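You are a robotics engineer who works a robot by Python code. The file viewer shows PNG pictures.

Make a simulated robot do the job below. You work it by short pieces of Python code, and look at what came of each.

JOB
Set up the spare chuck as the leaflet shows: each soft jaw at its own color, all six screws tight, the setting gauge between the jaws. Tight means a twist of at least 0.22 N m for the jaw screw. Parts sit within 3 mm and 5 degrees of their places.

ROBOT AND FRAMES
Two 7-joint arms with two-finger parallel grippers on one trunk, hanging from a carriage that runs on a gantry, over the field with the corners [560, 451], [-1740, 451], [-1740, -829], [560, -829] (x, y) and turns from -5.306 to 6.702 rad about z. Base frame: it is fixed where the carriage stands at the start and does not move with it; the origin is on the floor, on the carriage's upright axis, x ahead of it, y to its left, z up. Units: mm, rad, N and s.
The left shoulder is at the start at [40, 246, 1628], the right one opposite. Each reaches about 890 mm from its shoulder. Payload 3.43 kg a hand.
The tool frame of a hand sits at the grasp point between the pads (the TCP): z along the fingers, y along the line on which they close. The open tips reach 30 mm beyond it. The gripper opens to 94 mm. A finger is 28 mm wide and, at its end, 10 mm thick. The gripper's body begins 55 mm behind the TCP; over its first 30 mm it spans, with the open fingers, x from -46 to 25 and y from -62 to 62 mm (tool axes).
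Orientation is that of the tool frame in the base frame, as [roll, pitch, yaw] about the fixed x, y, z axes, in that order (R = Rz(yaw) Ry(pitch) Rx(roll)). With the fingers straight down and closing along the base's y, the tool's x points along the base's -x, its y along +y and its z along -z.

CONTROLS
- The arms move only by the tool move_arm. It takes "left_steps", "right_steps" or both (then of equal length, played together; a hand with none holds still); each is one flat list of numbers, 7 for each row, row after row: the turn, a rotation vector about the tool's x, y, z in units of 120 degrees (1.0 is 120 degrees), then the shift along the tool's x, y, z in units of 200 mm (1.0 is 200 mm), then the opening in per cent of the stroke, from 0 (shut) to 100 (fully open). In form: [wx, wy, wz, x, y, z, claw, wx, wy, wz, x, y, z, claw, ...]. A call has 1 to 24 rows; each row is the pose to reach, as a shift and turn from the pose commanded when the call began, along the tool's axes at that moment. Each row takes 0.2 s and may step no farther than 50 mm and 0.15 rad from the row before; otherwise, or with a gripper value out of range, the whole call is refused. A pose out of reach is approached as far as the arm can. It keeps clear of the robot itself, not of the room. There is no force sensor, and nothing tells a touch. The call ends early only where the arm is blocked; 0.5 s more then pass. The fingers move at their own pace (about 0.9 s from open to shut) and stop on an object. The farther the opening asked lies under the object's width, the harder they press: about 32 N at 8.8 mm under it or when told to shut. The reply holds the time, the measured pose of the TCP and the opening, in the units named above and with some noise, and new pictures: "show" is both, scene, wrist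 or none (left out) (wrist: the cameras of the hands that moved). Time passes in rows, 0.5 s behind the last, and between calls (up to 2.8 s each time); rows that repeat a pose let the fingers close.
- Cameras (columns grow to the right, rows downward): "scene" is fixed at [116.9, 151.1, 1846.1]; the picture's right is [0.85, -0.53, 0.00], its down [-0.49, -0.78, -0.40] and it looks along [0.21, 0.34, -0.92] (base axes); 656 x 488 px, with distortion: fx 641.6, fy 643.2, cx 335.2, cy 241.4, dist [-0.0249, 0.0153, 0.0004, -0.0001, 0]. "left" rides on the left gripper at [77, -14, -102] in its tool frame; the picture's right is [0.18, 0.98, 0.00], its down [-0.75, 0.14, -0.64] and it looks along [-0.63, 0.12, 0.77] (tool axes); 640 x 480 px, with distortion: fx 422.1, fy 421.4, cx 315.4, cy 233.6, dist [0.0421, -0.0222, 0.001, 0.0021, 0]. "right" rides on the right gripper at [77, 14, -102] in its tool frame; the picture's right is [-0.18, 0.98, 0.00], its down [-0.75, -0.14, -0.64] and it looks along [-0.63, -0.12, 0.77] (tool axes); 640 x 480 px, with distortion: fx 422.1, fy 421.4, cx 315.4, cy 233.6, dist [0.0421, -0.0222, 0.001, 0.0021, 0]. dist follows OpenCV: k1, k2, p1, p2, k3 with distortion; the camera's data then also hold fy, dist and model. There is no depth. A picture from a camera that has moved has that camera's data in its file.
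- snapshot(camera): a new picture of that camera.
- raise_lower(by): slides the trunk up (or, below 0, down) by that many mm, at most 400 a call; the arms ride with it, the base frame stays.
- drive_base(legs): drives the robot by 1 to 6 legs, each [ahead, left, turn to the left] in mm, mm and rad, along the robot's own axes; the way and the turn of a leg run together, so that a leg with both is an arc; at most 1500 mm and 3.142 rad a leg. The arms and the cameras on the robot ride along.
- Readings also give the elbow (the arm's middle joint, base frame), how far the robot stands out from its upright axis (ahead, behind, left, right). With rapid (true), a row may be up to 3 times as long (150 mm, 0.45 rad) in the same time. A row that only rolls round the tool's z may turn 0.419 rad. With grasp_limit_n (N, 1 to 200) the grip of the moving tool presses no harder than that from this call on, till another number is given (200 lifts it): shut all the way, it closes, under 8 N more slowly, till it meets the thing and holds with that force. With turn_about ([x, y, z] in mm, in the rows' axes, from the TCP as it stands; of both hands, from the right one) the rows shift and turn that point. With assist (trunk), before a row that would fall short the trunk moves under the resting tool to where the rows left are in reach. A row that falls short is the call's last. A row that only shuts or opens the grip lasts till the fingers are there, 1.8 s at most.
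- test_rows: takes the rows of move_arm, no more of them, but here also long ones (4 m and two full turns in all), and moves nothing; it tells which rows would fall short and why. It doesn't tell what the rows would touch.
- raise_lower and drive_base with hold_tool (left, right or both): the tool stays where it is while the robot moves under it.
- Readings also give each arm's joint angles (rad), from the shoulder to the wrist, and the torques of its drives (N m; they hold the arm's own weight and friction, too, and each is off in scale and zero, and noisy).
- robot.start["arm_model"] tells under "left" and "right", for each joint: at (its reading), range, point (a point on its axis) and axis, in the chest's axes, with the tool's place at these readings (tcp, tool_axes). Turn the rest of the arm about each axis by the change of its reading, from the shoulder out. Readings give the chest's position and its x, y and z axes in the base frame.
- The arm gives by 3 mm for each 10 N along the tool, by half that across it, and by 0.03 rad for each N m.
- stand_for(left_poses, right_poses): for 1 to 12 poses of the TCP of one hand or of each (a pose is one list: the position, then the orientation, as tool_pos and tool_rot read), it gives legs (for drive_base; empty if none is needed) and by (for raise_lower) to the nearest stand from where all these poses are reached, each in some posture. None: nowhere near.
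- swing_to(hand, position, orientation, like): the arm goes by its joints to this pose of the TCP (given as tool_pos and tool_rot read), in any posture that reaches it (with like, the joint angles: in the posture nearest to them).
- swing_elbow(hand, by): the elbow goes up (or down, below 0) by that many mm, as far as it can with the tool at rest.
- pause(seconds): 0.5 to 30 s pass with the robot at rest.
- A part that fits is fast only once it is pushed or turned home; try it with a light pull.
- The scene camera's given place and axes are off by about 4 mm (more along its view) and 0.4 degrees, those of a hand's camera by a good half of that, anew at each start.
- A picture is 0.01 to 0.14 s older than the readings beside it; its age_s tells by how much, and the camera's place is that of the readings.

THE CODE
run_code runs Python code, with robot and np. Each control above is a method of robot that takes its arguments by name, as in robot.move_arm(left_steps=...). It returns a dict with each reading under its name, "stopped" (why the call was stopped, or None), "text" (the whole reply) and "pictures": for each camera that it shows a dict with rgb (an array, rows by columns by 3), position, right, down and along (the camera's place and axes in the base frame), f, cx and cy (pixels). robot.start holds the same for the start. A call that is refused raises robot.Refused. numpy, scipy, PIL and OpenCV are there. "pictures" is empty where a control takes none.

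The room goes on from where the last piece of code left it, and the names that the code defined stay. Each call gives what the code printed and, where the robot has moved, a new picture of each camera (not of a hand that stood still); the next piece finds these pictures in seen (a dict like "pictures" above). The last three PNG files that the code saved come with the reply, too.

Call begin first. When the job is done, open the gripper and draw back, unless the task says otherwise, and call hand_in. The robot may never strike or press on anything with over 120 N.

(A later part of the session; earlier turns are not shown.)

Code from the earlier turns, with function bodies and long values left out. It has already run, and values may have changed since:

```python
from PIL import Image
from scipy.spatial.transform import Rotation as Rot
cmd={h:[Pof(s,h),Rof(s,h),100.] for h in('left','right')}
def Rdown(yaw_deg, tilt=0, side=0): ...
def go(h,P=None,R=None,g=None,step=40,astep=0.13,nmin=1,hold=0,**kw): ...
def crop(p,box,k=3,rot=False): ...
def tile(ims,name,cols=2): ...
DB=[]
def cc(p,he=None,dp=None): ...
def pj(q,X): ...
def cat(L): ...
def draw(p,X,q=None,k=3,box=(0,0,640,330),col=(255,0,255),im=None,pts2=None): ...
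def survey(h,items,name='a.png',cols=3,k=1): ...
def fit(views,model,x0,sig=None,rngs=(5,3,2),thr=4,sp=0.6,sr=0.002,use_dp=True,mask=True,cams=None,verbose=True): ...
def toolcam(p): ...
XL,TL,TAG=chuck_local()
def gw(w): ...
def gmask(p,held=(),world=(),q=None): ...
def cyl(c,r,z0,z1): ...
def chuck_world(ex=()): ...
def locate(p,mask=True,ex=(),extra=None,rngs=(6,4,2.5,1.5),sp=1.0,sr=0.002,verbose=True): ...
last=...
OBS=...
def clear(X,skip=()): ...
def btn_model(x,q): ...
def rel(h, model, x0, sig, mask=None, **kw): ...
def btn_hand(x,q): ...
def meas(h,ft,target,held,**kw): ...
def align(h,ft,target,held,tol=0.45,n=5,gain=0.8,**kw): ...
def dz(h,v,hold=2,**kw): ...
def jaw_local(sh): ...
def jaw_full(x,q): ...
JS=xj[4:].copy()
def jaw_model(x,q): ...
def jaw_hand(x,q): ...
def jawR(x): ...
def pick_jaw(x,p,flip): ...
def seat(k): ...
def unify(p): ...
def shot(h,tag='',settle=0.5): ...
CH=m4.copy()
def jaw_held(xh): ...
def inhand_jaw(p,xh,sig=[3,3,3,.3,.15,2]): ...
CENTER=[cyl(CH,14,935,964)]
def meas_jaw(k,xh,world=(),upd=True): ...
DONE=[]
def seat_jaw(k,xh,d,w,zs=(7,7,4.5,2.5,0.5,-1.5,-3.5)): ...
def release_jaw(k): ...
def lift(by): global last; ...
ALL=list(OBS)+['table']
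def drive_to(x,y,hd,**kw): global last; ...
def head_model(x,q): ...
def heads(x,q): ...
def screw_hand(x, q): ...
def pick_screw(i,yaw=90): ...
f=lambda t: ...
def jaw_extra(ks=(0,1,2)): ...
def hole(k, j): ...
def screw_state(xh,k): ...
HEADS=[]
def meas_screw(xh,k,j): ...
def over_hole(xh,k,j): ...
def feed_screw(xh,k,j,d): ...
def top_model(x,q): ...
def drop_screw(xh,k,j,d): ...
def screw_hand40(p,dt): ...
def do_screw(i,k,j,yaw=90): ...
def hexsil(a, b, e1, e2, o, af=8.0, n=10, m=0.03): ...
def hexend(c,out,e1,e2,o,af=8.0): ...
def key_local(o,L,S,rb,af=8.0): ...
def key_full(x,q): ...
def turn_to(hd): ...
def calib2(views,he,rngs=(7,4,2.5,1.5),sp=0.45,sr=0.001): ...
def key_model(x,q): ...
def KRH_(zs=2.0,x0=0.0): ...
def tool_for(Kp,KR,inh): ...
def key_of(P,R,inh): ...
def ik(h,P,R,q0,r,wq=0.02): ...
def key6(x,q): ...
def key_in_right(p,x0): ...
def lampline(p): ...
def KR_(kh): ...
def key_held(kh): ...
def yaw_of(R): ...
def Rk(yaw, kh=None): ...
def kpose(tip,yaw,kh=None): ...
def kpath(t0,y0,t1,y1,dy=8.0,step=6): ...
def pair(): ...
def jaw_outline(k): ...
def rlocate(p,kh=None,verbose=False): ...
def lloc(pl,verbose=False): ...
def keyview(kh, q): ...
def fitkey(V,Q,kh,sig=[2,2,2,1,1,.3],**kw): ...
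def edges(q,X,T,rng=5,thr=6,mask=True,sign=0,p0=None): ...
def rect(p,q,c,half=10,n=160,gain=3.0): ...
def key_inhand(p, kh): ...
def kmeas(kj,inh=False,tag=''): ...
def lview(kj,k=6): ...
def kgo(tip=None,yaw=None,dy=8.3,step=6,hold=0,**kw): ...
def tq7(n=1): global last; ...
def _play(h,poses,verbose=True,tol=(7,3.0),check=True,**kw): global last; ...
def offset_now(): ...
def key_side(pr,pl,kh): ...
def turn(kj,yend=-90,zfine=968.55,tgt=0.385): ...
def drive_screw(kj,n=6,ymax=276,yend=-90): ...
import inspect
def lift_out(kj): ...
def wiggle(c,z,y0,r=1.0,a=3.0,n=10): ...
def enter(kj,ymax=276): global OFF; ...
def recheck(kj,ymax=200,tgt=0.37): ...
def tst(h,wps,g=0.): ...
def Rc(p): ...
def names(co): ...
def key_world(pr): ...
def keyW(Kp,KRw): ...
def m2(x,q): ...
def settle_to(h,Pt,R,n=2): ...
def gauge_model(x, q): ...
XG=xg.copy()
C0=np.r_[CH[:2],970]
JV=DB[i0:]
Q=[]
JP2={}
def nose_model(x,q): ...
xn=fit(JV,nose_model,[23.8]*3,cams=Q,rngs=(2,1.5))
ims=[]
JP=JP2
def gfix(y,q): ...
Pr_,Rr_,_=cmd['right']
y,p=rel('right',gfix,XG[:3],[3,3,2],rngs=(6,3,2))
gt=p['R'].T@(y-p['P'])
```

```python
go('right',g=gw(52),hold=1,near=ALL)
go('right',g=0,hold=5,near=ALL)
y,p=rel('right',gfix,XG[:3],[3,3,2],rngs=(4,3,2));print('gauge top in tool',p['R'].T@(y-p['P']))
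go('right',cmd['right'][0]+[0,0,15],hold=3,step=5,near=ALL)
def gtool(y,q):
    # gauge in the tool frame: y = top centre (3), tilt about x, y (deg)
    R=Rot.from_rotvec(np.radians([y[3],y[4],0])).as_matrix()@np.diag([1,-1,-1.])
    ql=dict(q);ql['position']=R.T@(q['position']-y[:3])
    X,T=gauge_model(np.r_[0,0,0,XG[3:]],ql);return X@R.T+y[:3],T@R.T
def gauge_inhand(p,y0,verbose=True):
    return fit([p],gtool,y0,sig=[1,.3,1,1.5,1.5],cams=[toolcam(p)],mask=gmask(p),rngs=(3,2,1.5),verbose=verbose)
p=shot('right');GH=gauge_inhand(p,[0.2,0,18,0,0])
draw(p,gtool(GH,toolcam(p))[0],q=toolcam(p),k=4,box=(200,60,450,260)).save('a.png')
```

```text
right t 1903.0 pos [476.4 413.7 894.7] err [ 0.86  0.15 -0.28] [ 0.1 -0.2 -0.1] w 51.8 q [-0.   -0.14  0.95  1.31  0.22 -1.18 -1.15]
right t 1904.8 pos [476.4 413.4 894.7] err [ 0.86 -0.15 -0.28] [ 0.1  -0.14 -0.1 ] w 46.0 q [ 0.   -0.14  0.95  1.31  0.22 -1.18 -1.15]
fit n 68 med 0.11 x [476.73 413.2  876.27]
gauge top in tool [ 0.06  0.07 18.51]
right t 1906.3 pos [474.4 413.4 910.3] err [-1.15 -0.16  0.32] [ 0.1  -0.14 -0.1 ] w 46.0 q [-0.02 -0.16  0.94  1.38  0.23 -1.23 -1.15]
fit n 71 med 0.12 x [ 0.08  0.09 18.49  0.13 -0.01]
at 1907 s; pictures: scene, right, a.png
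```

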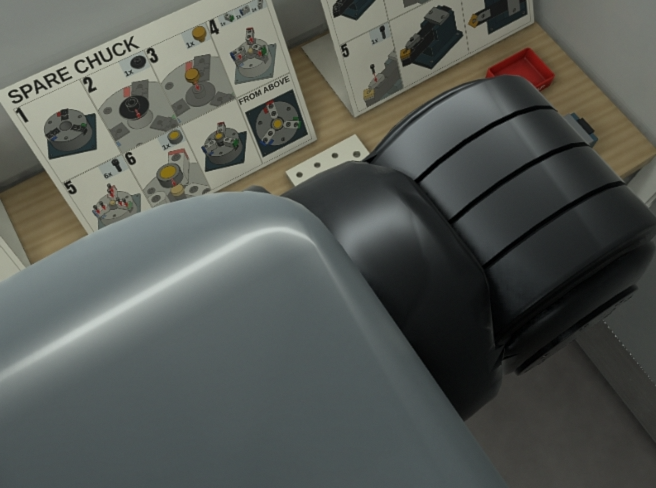

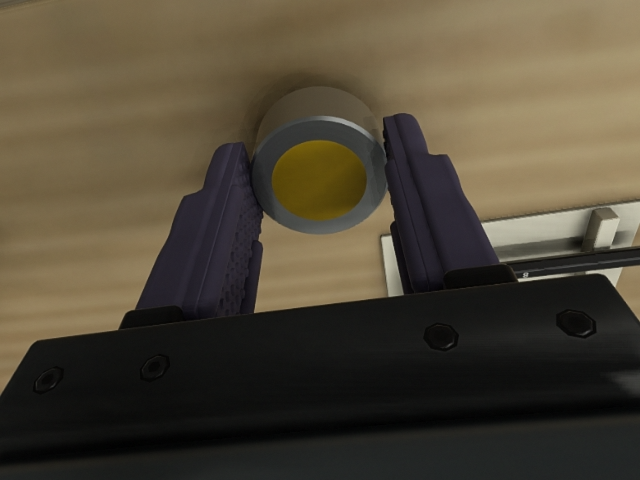

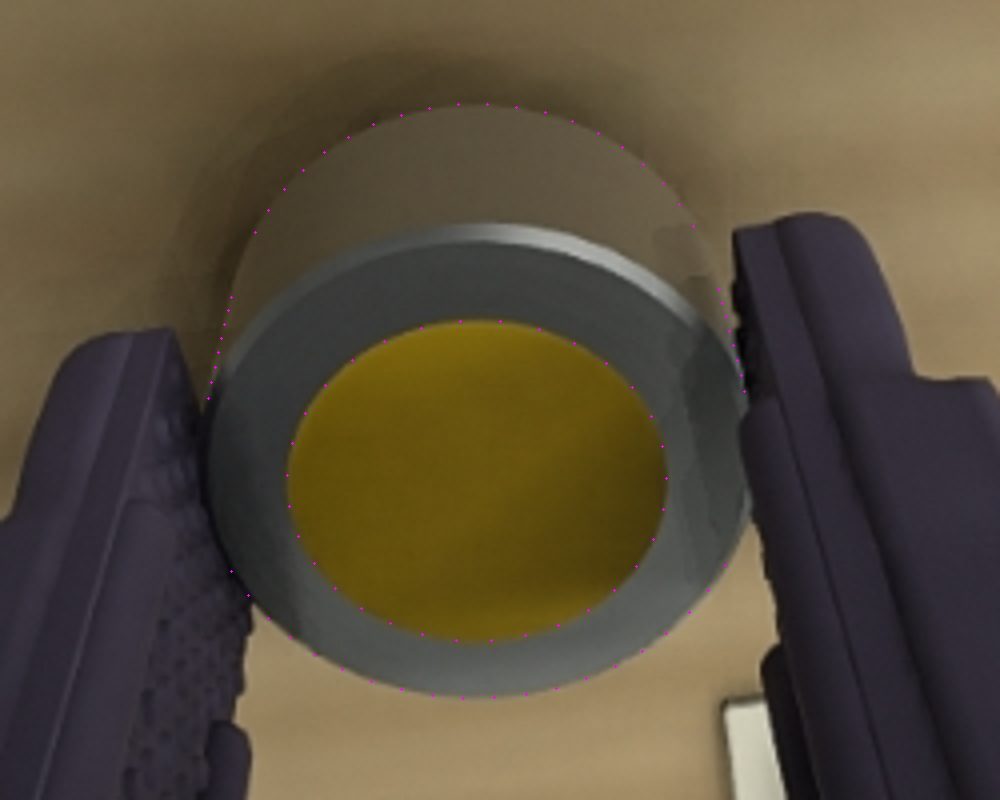

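```python
go('left',[-10,450,1055],Rdown(5,50),hold=1)
go('right',[474,414,1046],Rdown(90),step=30,near=['gauge'])
del OBS['gauge'];ALL=list(OBS)+['table']
go('right',[CH[0],CH[1],1042],Rdown(90),step=30,hold=2)
p=shot('right');GH=gauge_inhand(p,GH)
def gheld(y):
    R=Rot.from_rotvec(np.radians([y[3],y[4],0])).as_matrix();return [cyl([0,0],24.5,-0.5,27)@R.T+y[:3]]
def gbot(y): return y[:3]+Rot.from_rotvec(np.radians([y[3],y[4],0])).as_matrix()@[0,0,26.1]
JAWX=cat([jaw_model(JP[k],None) for k in range(3)])
GK=dict(ex=('bore',)+tuple(DONE),world=CENTER,extra=None)
def gstate(tag=''):
    global GH
    p=shot('right',settle=0);GH=gauge_inhand(p,GH,False)
    M=gmask(p,gheld(GH),CENTER);q=locate(p,M,ex=('bore',)+tuple(DONE),verbose=False);n1=len(locate.X);P1=p['Pt']+p['Rt']@gbot(GH)
    # second estimate from the jaw tops
    M2=gmask(p,gheld(GH));q2=cc(p,None,p['dp'])
    s_=fit([p],lambda s_,q:(JAWX[0]+s_,JAWX[1]),[0,0,0],sig=[1,1,.15],cams=[q2],mask=M2,rngs=(3,1.5),verbose=False)
    d=P1-np.r_[CH[:2],0];tilt=np.degrees((p['Rt']@Rot.from_rotvec(np.radians([GH[3],GH[4],0])).as_matrix())[:2,2])
    print(tag,'bottom rel axis',d,'via jaws',d-s_,'n',n1,len(fit.e),'tilt',tilt,'true-cmd',p['Pt']-cmd['right'][0],'GH',GH,'tq',last['right_joint torques'])
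    gstate.p=p;gstate.q=q;return d-0.5*s_
d=gstate()
pl=shot('left');QL=lloc(pl,True)
def gside():
    pl=shot('left',settle=0);u=pj(QL,np.r_[CH[:2],975])[0].astype(int);gside.p=pl;return crop(pl,(u[0]-90,u[1]-60,u[0]+90,u[1]+90),5,True)
gside().save('a.png')
```

```text
left t 1911.0 pos [  -9.8  448.4 1055.9] err [ 0.24 -1.69  0.86] [ 0.11 -0.19 -0.16] w 93.9 q [-0.13  0.39 -0.54  1.75 -0.93 -0.41  0.06]
right t 1913.0 pos [ 477.   414.2 1047.3] err [2.94 0.15 1.32] [ 0.1  -0.14 -0.1 ] w 46.0 q [-0.17 -0.15  0.78  1.85  0.31 -1.62 -1.08]
right t 1915.8 pos [ 181.5  476.3 1042.3] err [1.22 0.52 0.32] [ 0.1  -0.14 -0.1 ] w 46.0 q [-0.31  0.14 -0.35  1.93  0.59 -1.59 -0.2 ]
fit n 72 med 0.12 x [ 0.1   0.12 18.37  0.01  0.1 ]
 bottom rel axis [  1.61  -0.42 998.36] via jaws [  1.56  -0.26 998.08] n 32 180 tilt [ 0.11 -0.09] true-cmd [ 1.59 -0.23  0.83] GH [ 0.11  0.12 18.35  0.    0.1 ] tq [4.2, -0.56, 0.31, 10.15, 0.0, 0.03, 0.02]
left n 146 0.17 [-0.16  0.01 -0.09] [0.83 0.27 0.12]
at 1917 s; pictures: scene, right, left, a.png
```

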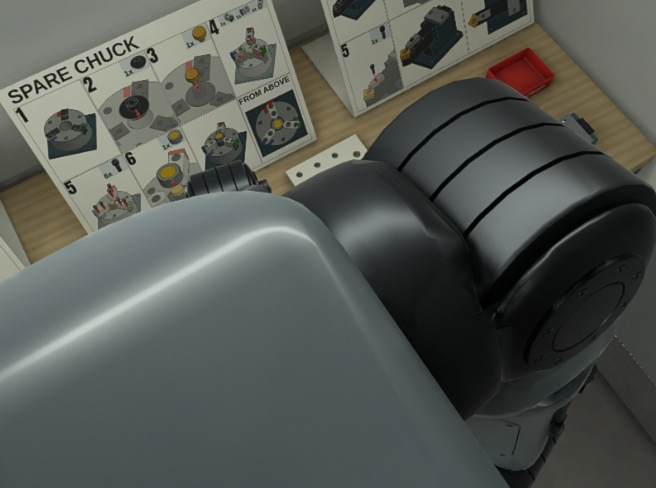

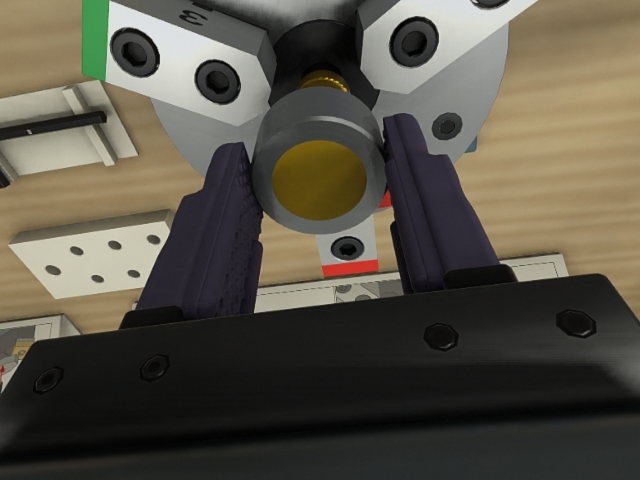

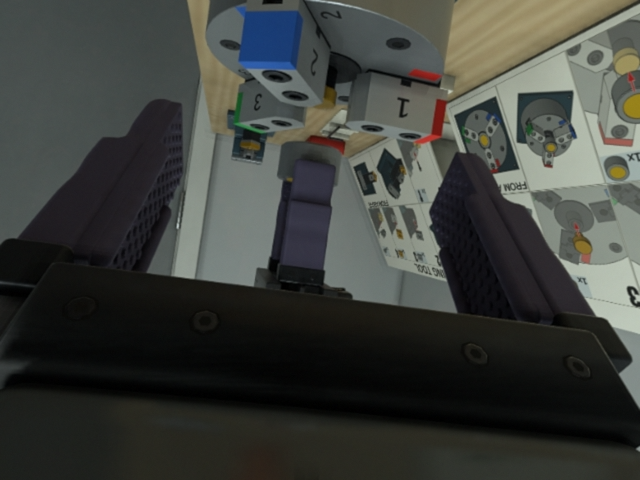

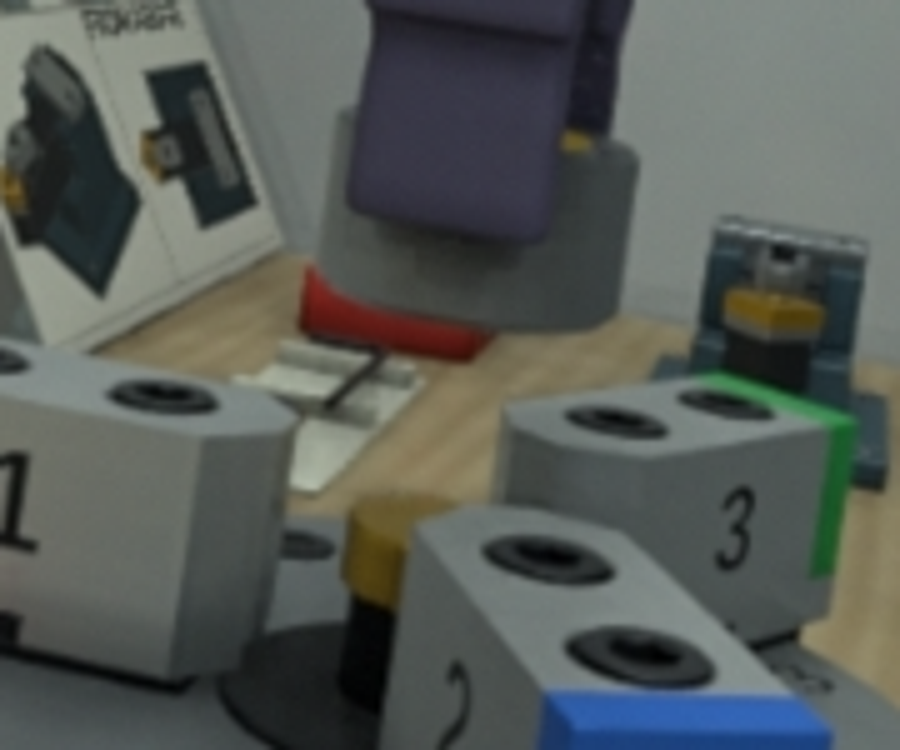

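```python
go('right',cmd['right'][0]+[-0.8*d[0],-0.8*d[1],977-d[2]],hold=2,step=10,near=ALL,verbose=False)
for i in range(6):
    d=gstate()
    if np.linalg.norm(d[:2])<0.45: break
    go('right',cmd['right'][0]+[-0.6*d[0],-0.6*d[1],0.3*(975.5-d[2])],hold=2,near=ALL,verbose=False)
gside().save('a.png')
```

```text
bottom rel axis [ -0.12   0.32 976.39] via jaws [ -0.28   0.39 976.31] n 29 189 tilt [0.16 0.05] true-cmd [ 1.06  0.29 -0.04] GH [ 0.15  0.13 18.25  0.04  0.01] tq [4.0, -0.82, 0.17, 10.45, 0.02, -0.06, 0.04]
at 1918 s; pictures: scene, right, a.png
```

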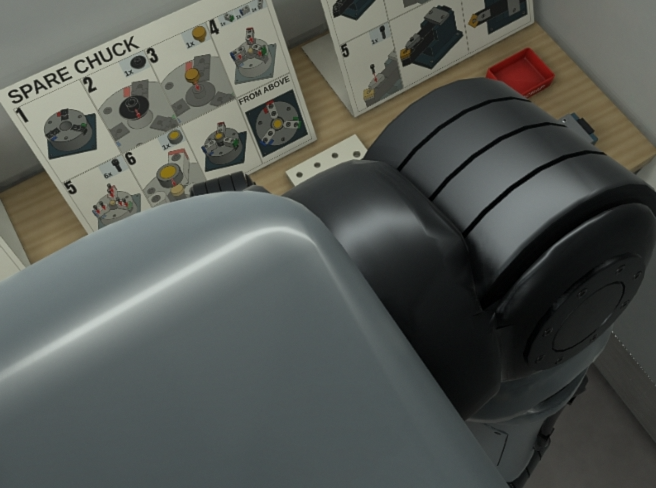

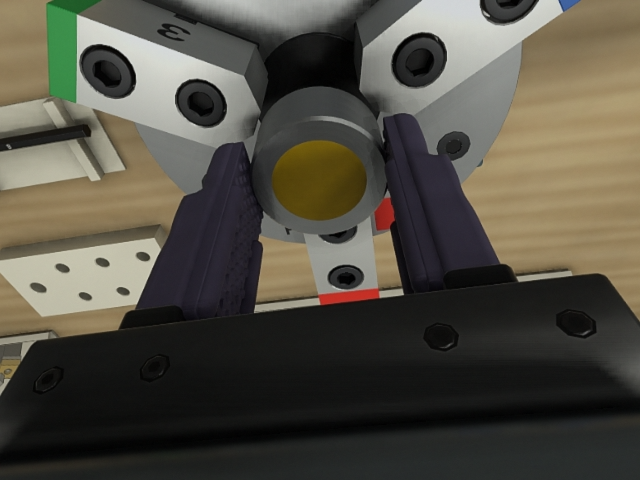

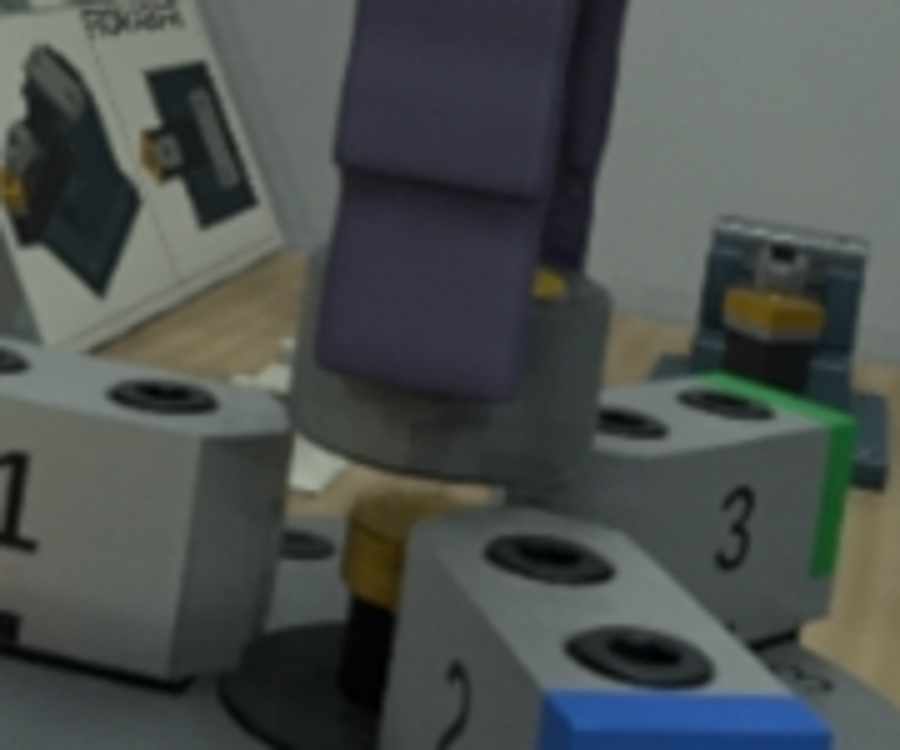

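```python
go('right',cmd['right'][0]+[0.1,-0.2,-5.5],hold=2,step=2,near=ALL,verbose=False);d=gstate('in')
lag=gstate.p['Pt'][2]-cmd['right'][0][2]
if d[2]<972.3:
    go('right',cmd['right'][0]+[-0.5*d[0],-0.5*d[1],965.5-d[2]],hold=2,step=2,near=ALL,verbose=False);d=gstate('near')
gside().save('a.png')
```

```text
in bottom rel axis [  0.25  -0.65 970.86] via jaws [  0.21  -0.69 970.92] n 33 183 tilt [0.28 0.08] true-cmd [ 1.16 -0.52  0.09] GH [ 0.12  0.12 18.31  0.11  0.01] tq [4.31, -1.93, -0.03, 9.79, -0.06, -0.01, -0.03]
near bottom rel axis [ -0.31   0.22 964.95] via jaws [ -0.4    0.06 964.97] n 29 183 tilt [ 0.38 -0.03] true-cmd [ 0.76 -0.02 -0.33] GH [ 0.08  0.11 18.4   0.27  0.05] tq [5.23, -1.63, 0.15, 9.97, -0.08, 0.06, 0.04]
at 1920 s; pictures: scene, right, a.png
```

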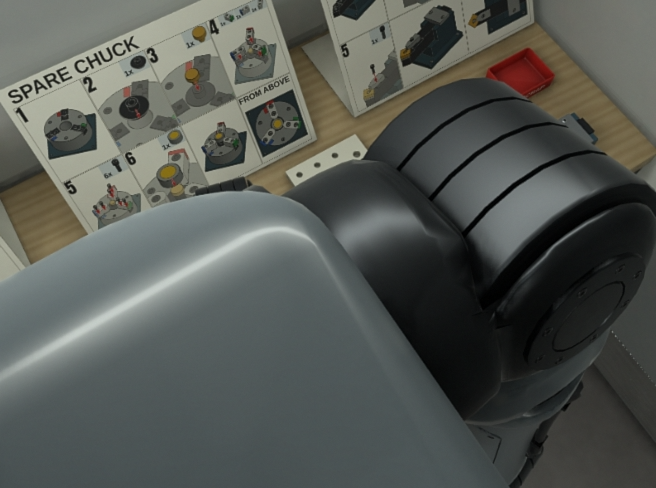

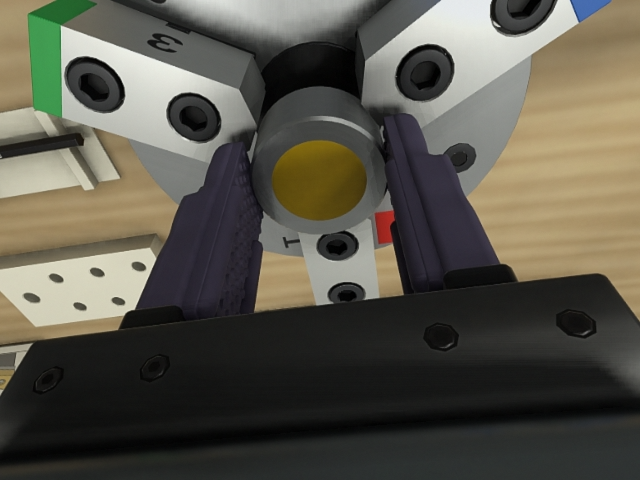

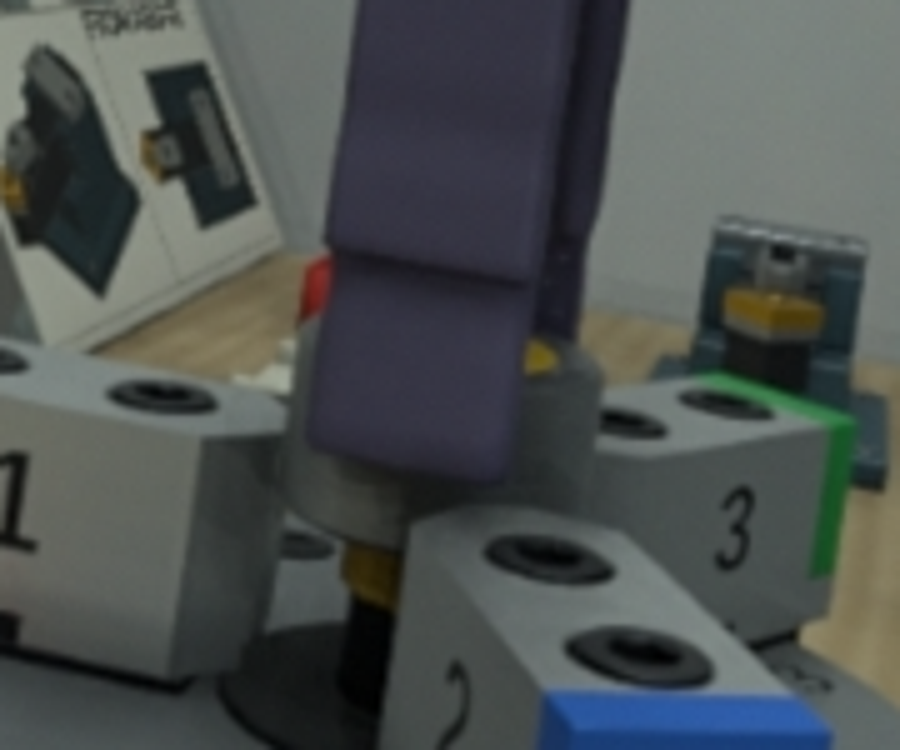

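```python
for i in range(3):
    go('right',cmd['right'][0]+[0.05,0,-1.4],hold=2,step=2,near=ALL,verbose=False);d=gstate('down')
    if gstate.p['Pt'][2]-cmd['right'][0][2]>1.2: break
gside().save('a.png')
```

```text
down bottom rel axis [ -0.19   0.11 963.71] via jaws [ -0.22   0.1  963.69] n 32 181 tilt [0.44 0.05] true-cmd [ 0.84 -0.2  -0.16] GH [ 0.07  0.11 18.41  0.28  0.04] tq [4.03, -1.78, -0.3, 10.19, 0.01, 0.04, -0.05]
down bottom rel axis [ -0.17   0.05 963.73] via jaws [ -0.2    0.09 963.66] n 32 181 tilt [0.39 0.05] true-cmd [ 0.88 -0.26  1.26] GH [ 0.07  0.11 18.41  0.25  0.04] tq [3.62, -0.87, -0.24, 8.96, -0.02, 0.02, 0.03]
at 1922 s; pictures: scene, a.png
```

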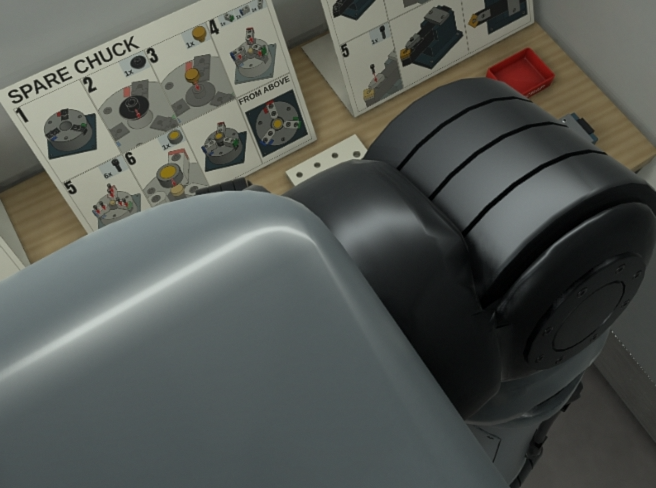

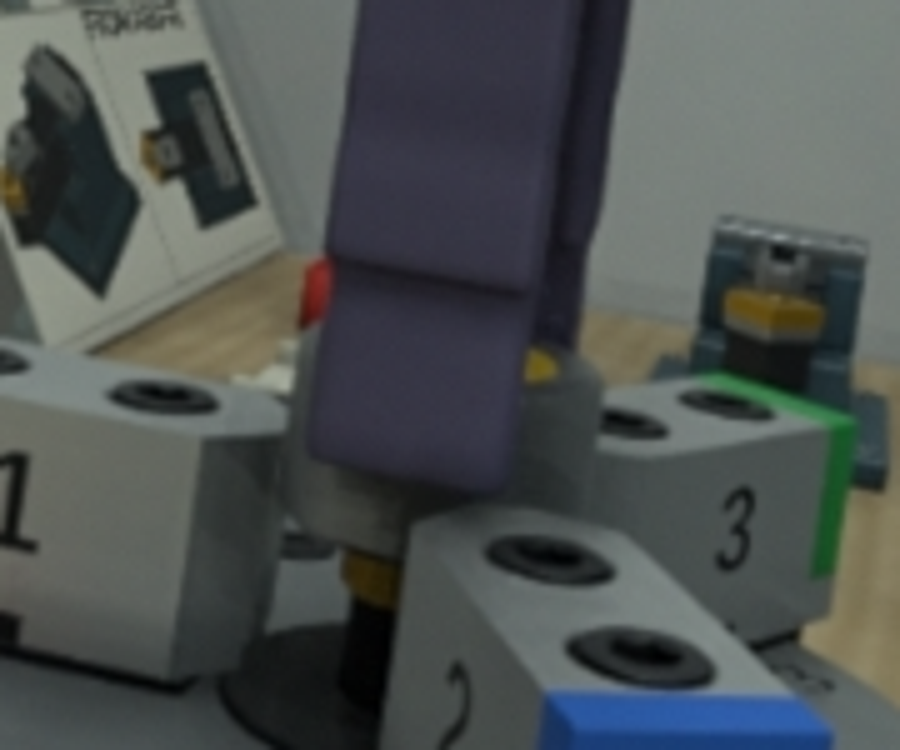

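```python
go('right',cmd['right'][0]+[0,0,-2.8],hold=3,step=2,near=ALL,verbose=False);d=gstate('push')
go('right',cmd['right'][0]+[0,0,3.4],hold=2,step=2,near=ALL,verbose=False);d=gstate('eased')
if 961.5<d[2]<964.5:
    go('right',g=gw(58),hold=3,near=ALL)
    go('right',cmd['right'][0]+[0,0,36],hold=2,step=9,near=ALL)
gside().save('a.png')
```

```text
push bottom rel axis [ -0.16   0.25 963.65] via jaws [ -0.19   0.2  963.6 ] n 32 182 tilt [ 0.44 -0.05] true-cmd [0.89 0.03 3.96] GH [ 0.08  0.12 18.4   0.31  0.06] tq [3.02, -0.61, -0.2, 6.41, -0.06, 0.51, 0.03]
eased bottom rel axis [ -0.04   0.29 963.68] via jaws [ -0.03   0.25 963.65] n 32 183 tilt [ 0.39 -0.04] true-cmd [1.03 0.04 0.63] GH [ 0.06  0.12 18.43  0.26  0.03] tq [4.87, -1.26, 0.59, 9.69, -0.02, 0.42, 0.01]
right t 1925.1 pos [ 180.8  477.7 1009.2] err [1.74 1.54 1.62] [-0.02 -0.14 -0.1 ] w 57.8 q [-0.32  0.05 -0.29  1.82  0.55 -1.49 -0.25]
right t 1926.4 pos [ 180.1  476.3 1043.3] err [ 1.01  0.12 -0.28] [-0.02 -0.14 -0.1 ] w 57.8 q [-0.31  0.14 -0.36  1.93  0.58 -1.6  -0.19]
at 1926 s; pictures: scene, right, a.png
```

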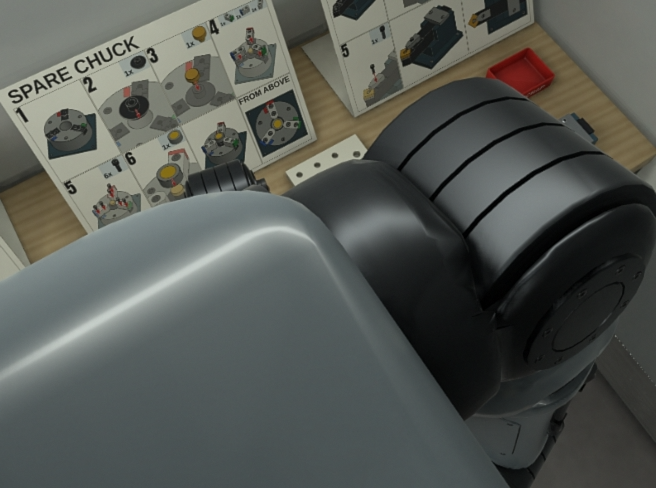

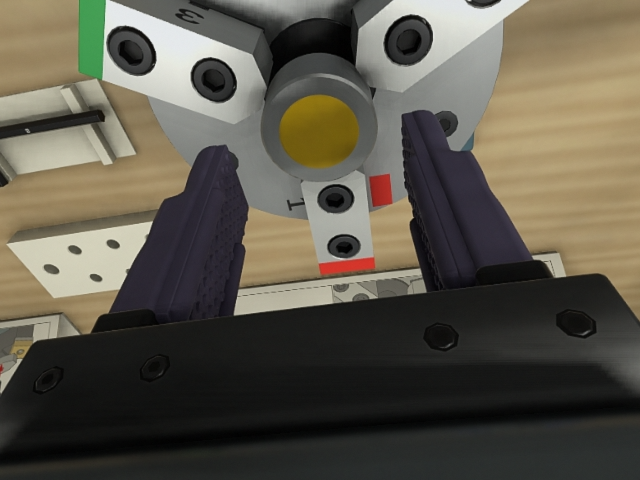

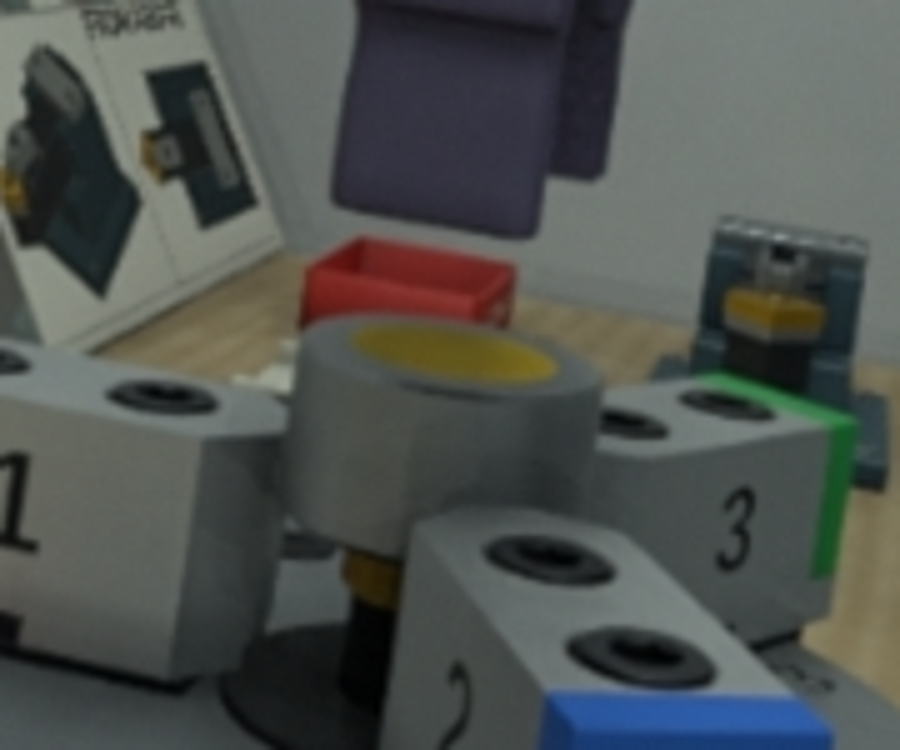

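```python
OBS['gaugeC']=('c',CH[0],CH[1],25,991);ALL=list(OBS)+['table']
go('right',[180,462,1062],Rdown(90,5),g=100)
i0=len(DB);C1=np.r_[CH[:2],985]
survey('right',[(C1,90,0,200),(C1,150,0,200),(C1,30,0,200)],cols=3,name='b.png')
FV=DB[i0:];CEN2=CENTER+[cyl(CH[:2],24.5,963,990.5)]
Q=[locate(p,gmask(p,[],CEN2),ex=('bore',)+tuple(DONE)) for p in FV]
yg=fit(FV,lambda y,q:tuple(v[:52] for v in gauge_model(np.r_[y,XG[3:]],q)),[*CH[:2],989.7],sig=[2,2,2],cams=Q,rngs=(3,2))
print('gauge top centre rel axis',yg-np.r_[CH[:2],0])
for k in range(3):
    x=fit(FV,jaw_model,JP[k],sig=[2,2,1,2],cams=Q,rngs=(3,2,1.5),verbose=False);print(k,x-JP[k])
# leaflet: projective camera from screw heads and face screws
Xw,_=chuck_world();print(set(TAG))
fs={t:Xw[TAG==t].mean(0) for t in set(TAG)};print(fs)
```

```text
right t 1927.4 pos [ 181.3  463.  1062.9] err [1.21 1.   0.91] [ 0.16 -0.14 -0.11] w 94.0 q [-0.39  0.19 -0.39  2.05  0.61 -1.53 -0.17]
right t 1928.8 pos [ 178.8  461.9 1060.4] err [-0.89 -0.22 -0.19] [-0.02  0.04 -0.22] w 94.0 q [-0.34  0.19 -0.39  2.01  0.6  -1.64 -0.16]
  -> 583
right t 1931.5 pos [ 192.1  468.7 1059.3] err [ 0.2   0.19 -1.28] [ 0.18 -0.13  0.  ] w 94.0 q [-0.39  0.09 -0.2   2.02  0.14 -1.62 -0.97]
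  -> 584
right t 1935.8 pos [ 167.2  469.4 1060.6] err [-0.74 -0.02  0.04] [-0.   -0.37  0.02] w 94.0 q [-0.21  0.27 -0.59  1.95  1.02 -1.68  0.68]
  -> 585
locate n 96 med 0.11 dp [-0.01 -0.04  0.01] [0.59 0.34 0.36]
locate n 94 med 0.14 dp [-0.    0.06 -0.  ] [-0.02  0.58  0.44]
locate n 95 med 0.15 dp [ 0.02 -0.02 -0.05] [-0.17  0.75  0.24]
fit n 155 med 0.28 x [180.18 476.61 988.98]
gauge top centre rel axis [ -0.05   0.77 988.98]
0 [-0.02 -0.1   0.12  0.06]
1 [-0.07  0.04 -0.07 -0.12]
2 [-0.01  0.01  0.09  0.02]
{np.str_('rim'), np.str_('bore'), np.str_('hole0'), np.str_('bolt'), np.str_('patch'), np.str_('hole1'), np.str_('hole2')}
{np.str_('rim'): array([180.23, 475.83, 934.54]), np.str_('bore'): array([180.23, 475.83, 934.54]), np.str_('hole0'): array([180.33, 536.83, 937.54]), np.str_('bolt'): array([180.23, 475.83, 934.64]), np.str_('patch'): array([180.23, 475.83, 934.54]), np.str_('hole1'): array([127.35, 445.42, 937.54]), np.str_('hole2'): array([233.  , 445.24, 937.54])}
at 1936 s; pictures: scene, right, b.png
```

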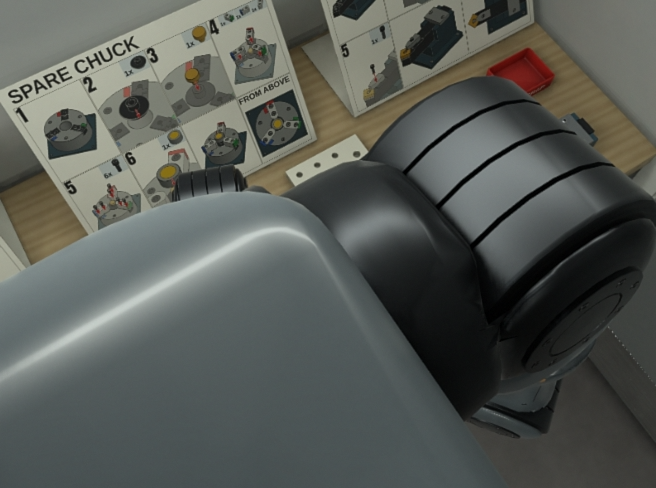

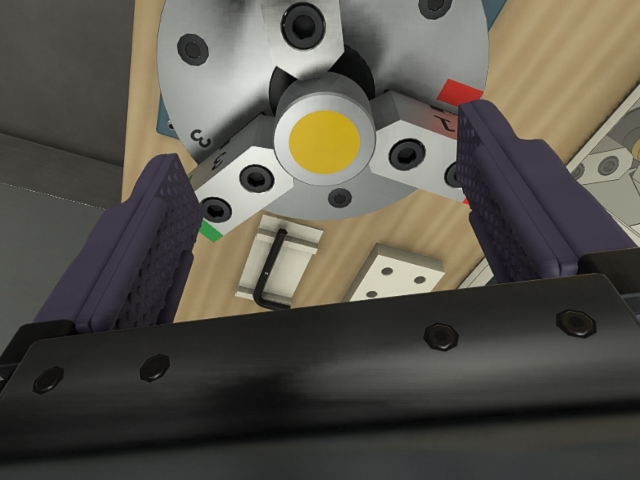

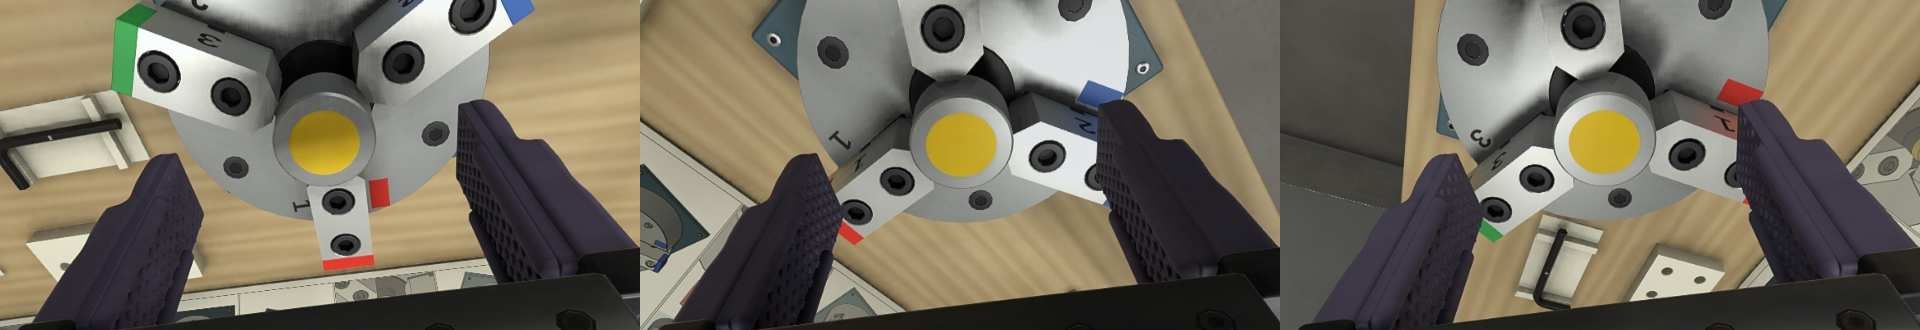

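```python
B=Xw[TAG=='bolt'];n=len(B)//3;bc=[B[i*n:(i+1)*n].mean(0) for i in range(3)];print([(np.degrees(np.arctan2(*(b[:2]-CH[:2])[::-1])).round(1),np.linalg.norm(b[:2]-CH[:2]).round(1)) for b in bc])
rb=np.linalg.norm(bc[0][:2]-CH[:2])
def pol(r,a,z): return [r*np.cos(np.radians(a)),r*np.sin(np.radians(a)),z]
W=np.array([pol(77,90,39.5),pol(45,90,39.5),pol(77,210,39.5),pol(45,210,39.5),pol(45,330,39.5),pol(77,330,39.5),pol(rb,150,0.3),pol(rb,30,0.3),pol(rb,270,0.3)])
U=np.array([(768,453),(751,507),(558,629),(627,608),(797,628),(846,661),(619,565),(882,595),(692,756)],float)
A=[]
for w,u in zip(W/100,(U-700)/100):
    X=np.r_[w,1];A+=[np.r_[X,0,0,0,0,-u[0]*X],np.r_[0,0,0,0,X,-u[1]*X]]
Pm_=np.linalg.svd(np.array(A))[2][-1].reshape(3,4)
def pr_(w): v=Pm_@np.r_[np.array(w)/100,1];return v[:2]/v[2]*100+700
print('resid',np.array([pr_(w) for w in W])-U)
for z in (48,51,54.5,58): print(z+934.5,pr_([0,0,z]))
print('leaflet yellow centre (722,560)')
```

```text
[(np.float64(149.9), np.float64(70.0)), (np.float64(-90.1), np.float64(70.0)), (np.float64(29.9), np.float64(70.0))]
resid [[ 0.43  0.32]
 [-0.55 -0.67]
 [-0.31 -0.23]
 [ 0.68  0.8 ]
 [-0.71 -0.14]
 [ 0.47 -0.09]
 [-0.04 -0.2 ]
 [ 0.01  0.26]
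 [ 0.03 -0.06]]
982.5 [723.69 568.59]
985.5 [723.18 564.22]
989.0 [722.6  559.13]
992.5 [722.01 554.04]
leaflet yellow centre (722,560)
at 1936 s; pictures: none, as the robot has not moved
```

```python
go('right',[215,470,1075],Rdown(80,15))
go('right',[300,480,1120],Rdown(90,25))
go('left',[-120,470,1125],Rdown(75,25))
drive_to(-10,-60,90)
robot.pause(seconds=3)
sc=robot.snapshot(camera='scene')['pictures']['scene']
s0=robot.start['pictures']['scene']
tile([Image.fromarray(s0['rgb']),Image.fromarray(sc['rgb'])],'a.png',2)
print(last['left_tool_pos'],last['right_tool_pos'],last['left_gripper_width'],last['right_gripper_width'])
```

```text
right t 1938.2 pos [ 215.2  470.8 1076.1] err [0.24 0.82 1.18] [ 0.07 -0.04  0.36] w 94.0 q [-0.5   0.18 -0.29  2.13  0.56 -1.34 -0.05]
right t 1940.4 pos [ 300.5  479.6 1121. ] err [ 0.48 -0.44  0.93] [0.12 0.16 0.11] w 94.0 q [-0.57  0.23  0.3   2.24 -0.92 -1.09  0.89]
left t 1942.9 pos [-120.   467.5 1126.3] err [ 0.12 -2.54  1.31] [-0.03  0.04  0.11] w 93.9 q [-0.2   0.56 -0.89  2.23  0.49 -1.32  0.26]
None [-10.2, -56.4, 1587.7] [-0.0113, 0.9999, 0.0]
left t 1945.8 pos [-118.3  244.2 1126.1] err [0. 0. 0.] [0. 0. 0.] w 93.9 q [-0.2   0.56 -0.89  2.23  0.48 -1.32  0.26]
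right t 1945.8 pos [ 300.3  254.2 1121.8] err [0. 0. 0.] [0. 0. 0.] w 94.0 q [-0.57  0.23  0.29  2.24 -0.9  -1.09  0.88]
[-118.3, 244.2, 1126.1] [300.3, 254.2, 1121.8] 93.9 94.0
at 1949 s; pictures: scene, right, left, a.png
```

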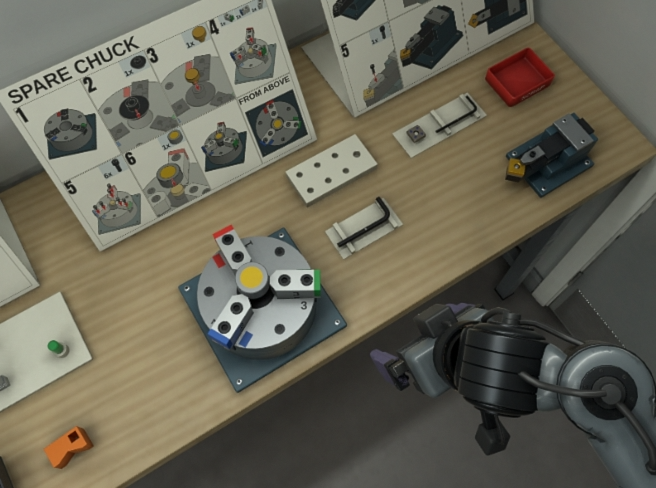

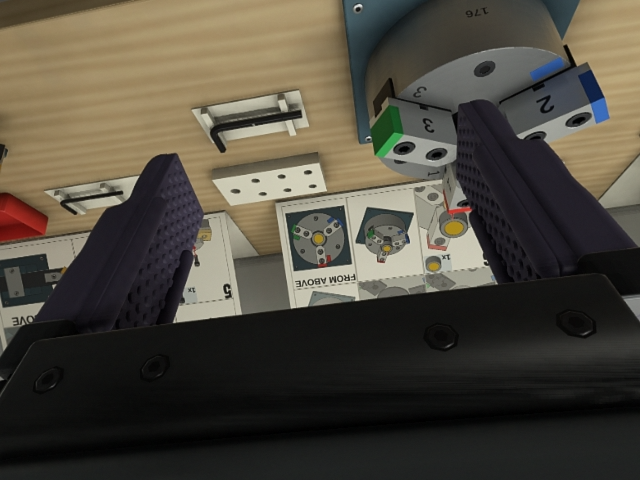

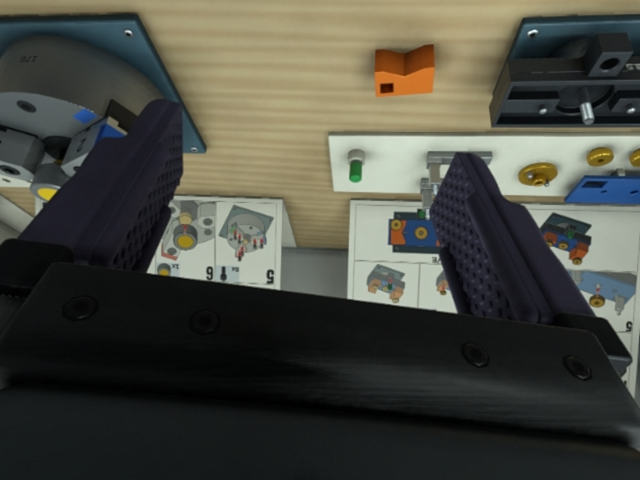

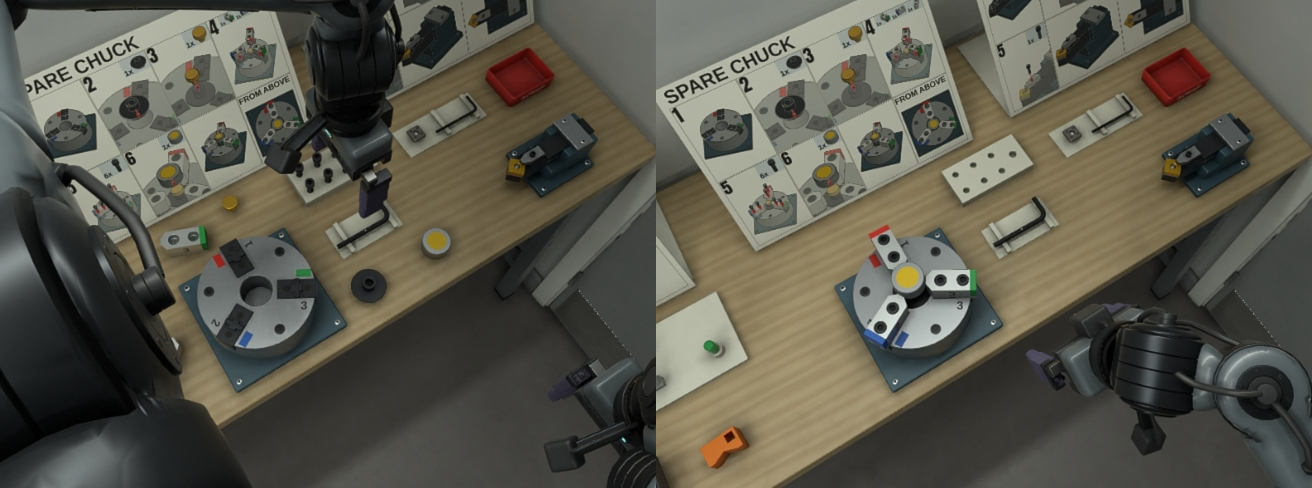

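Request:
hand_in()

```text
Handed in.
```

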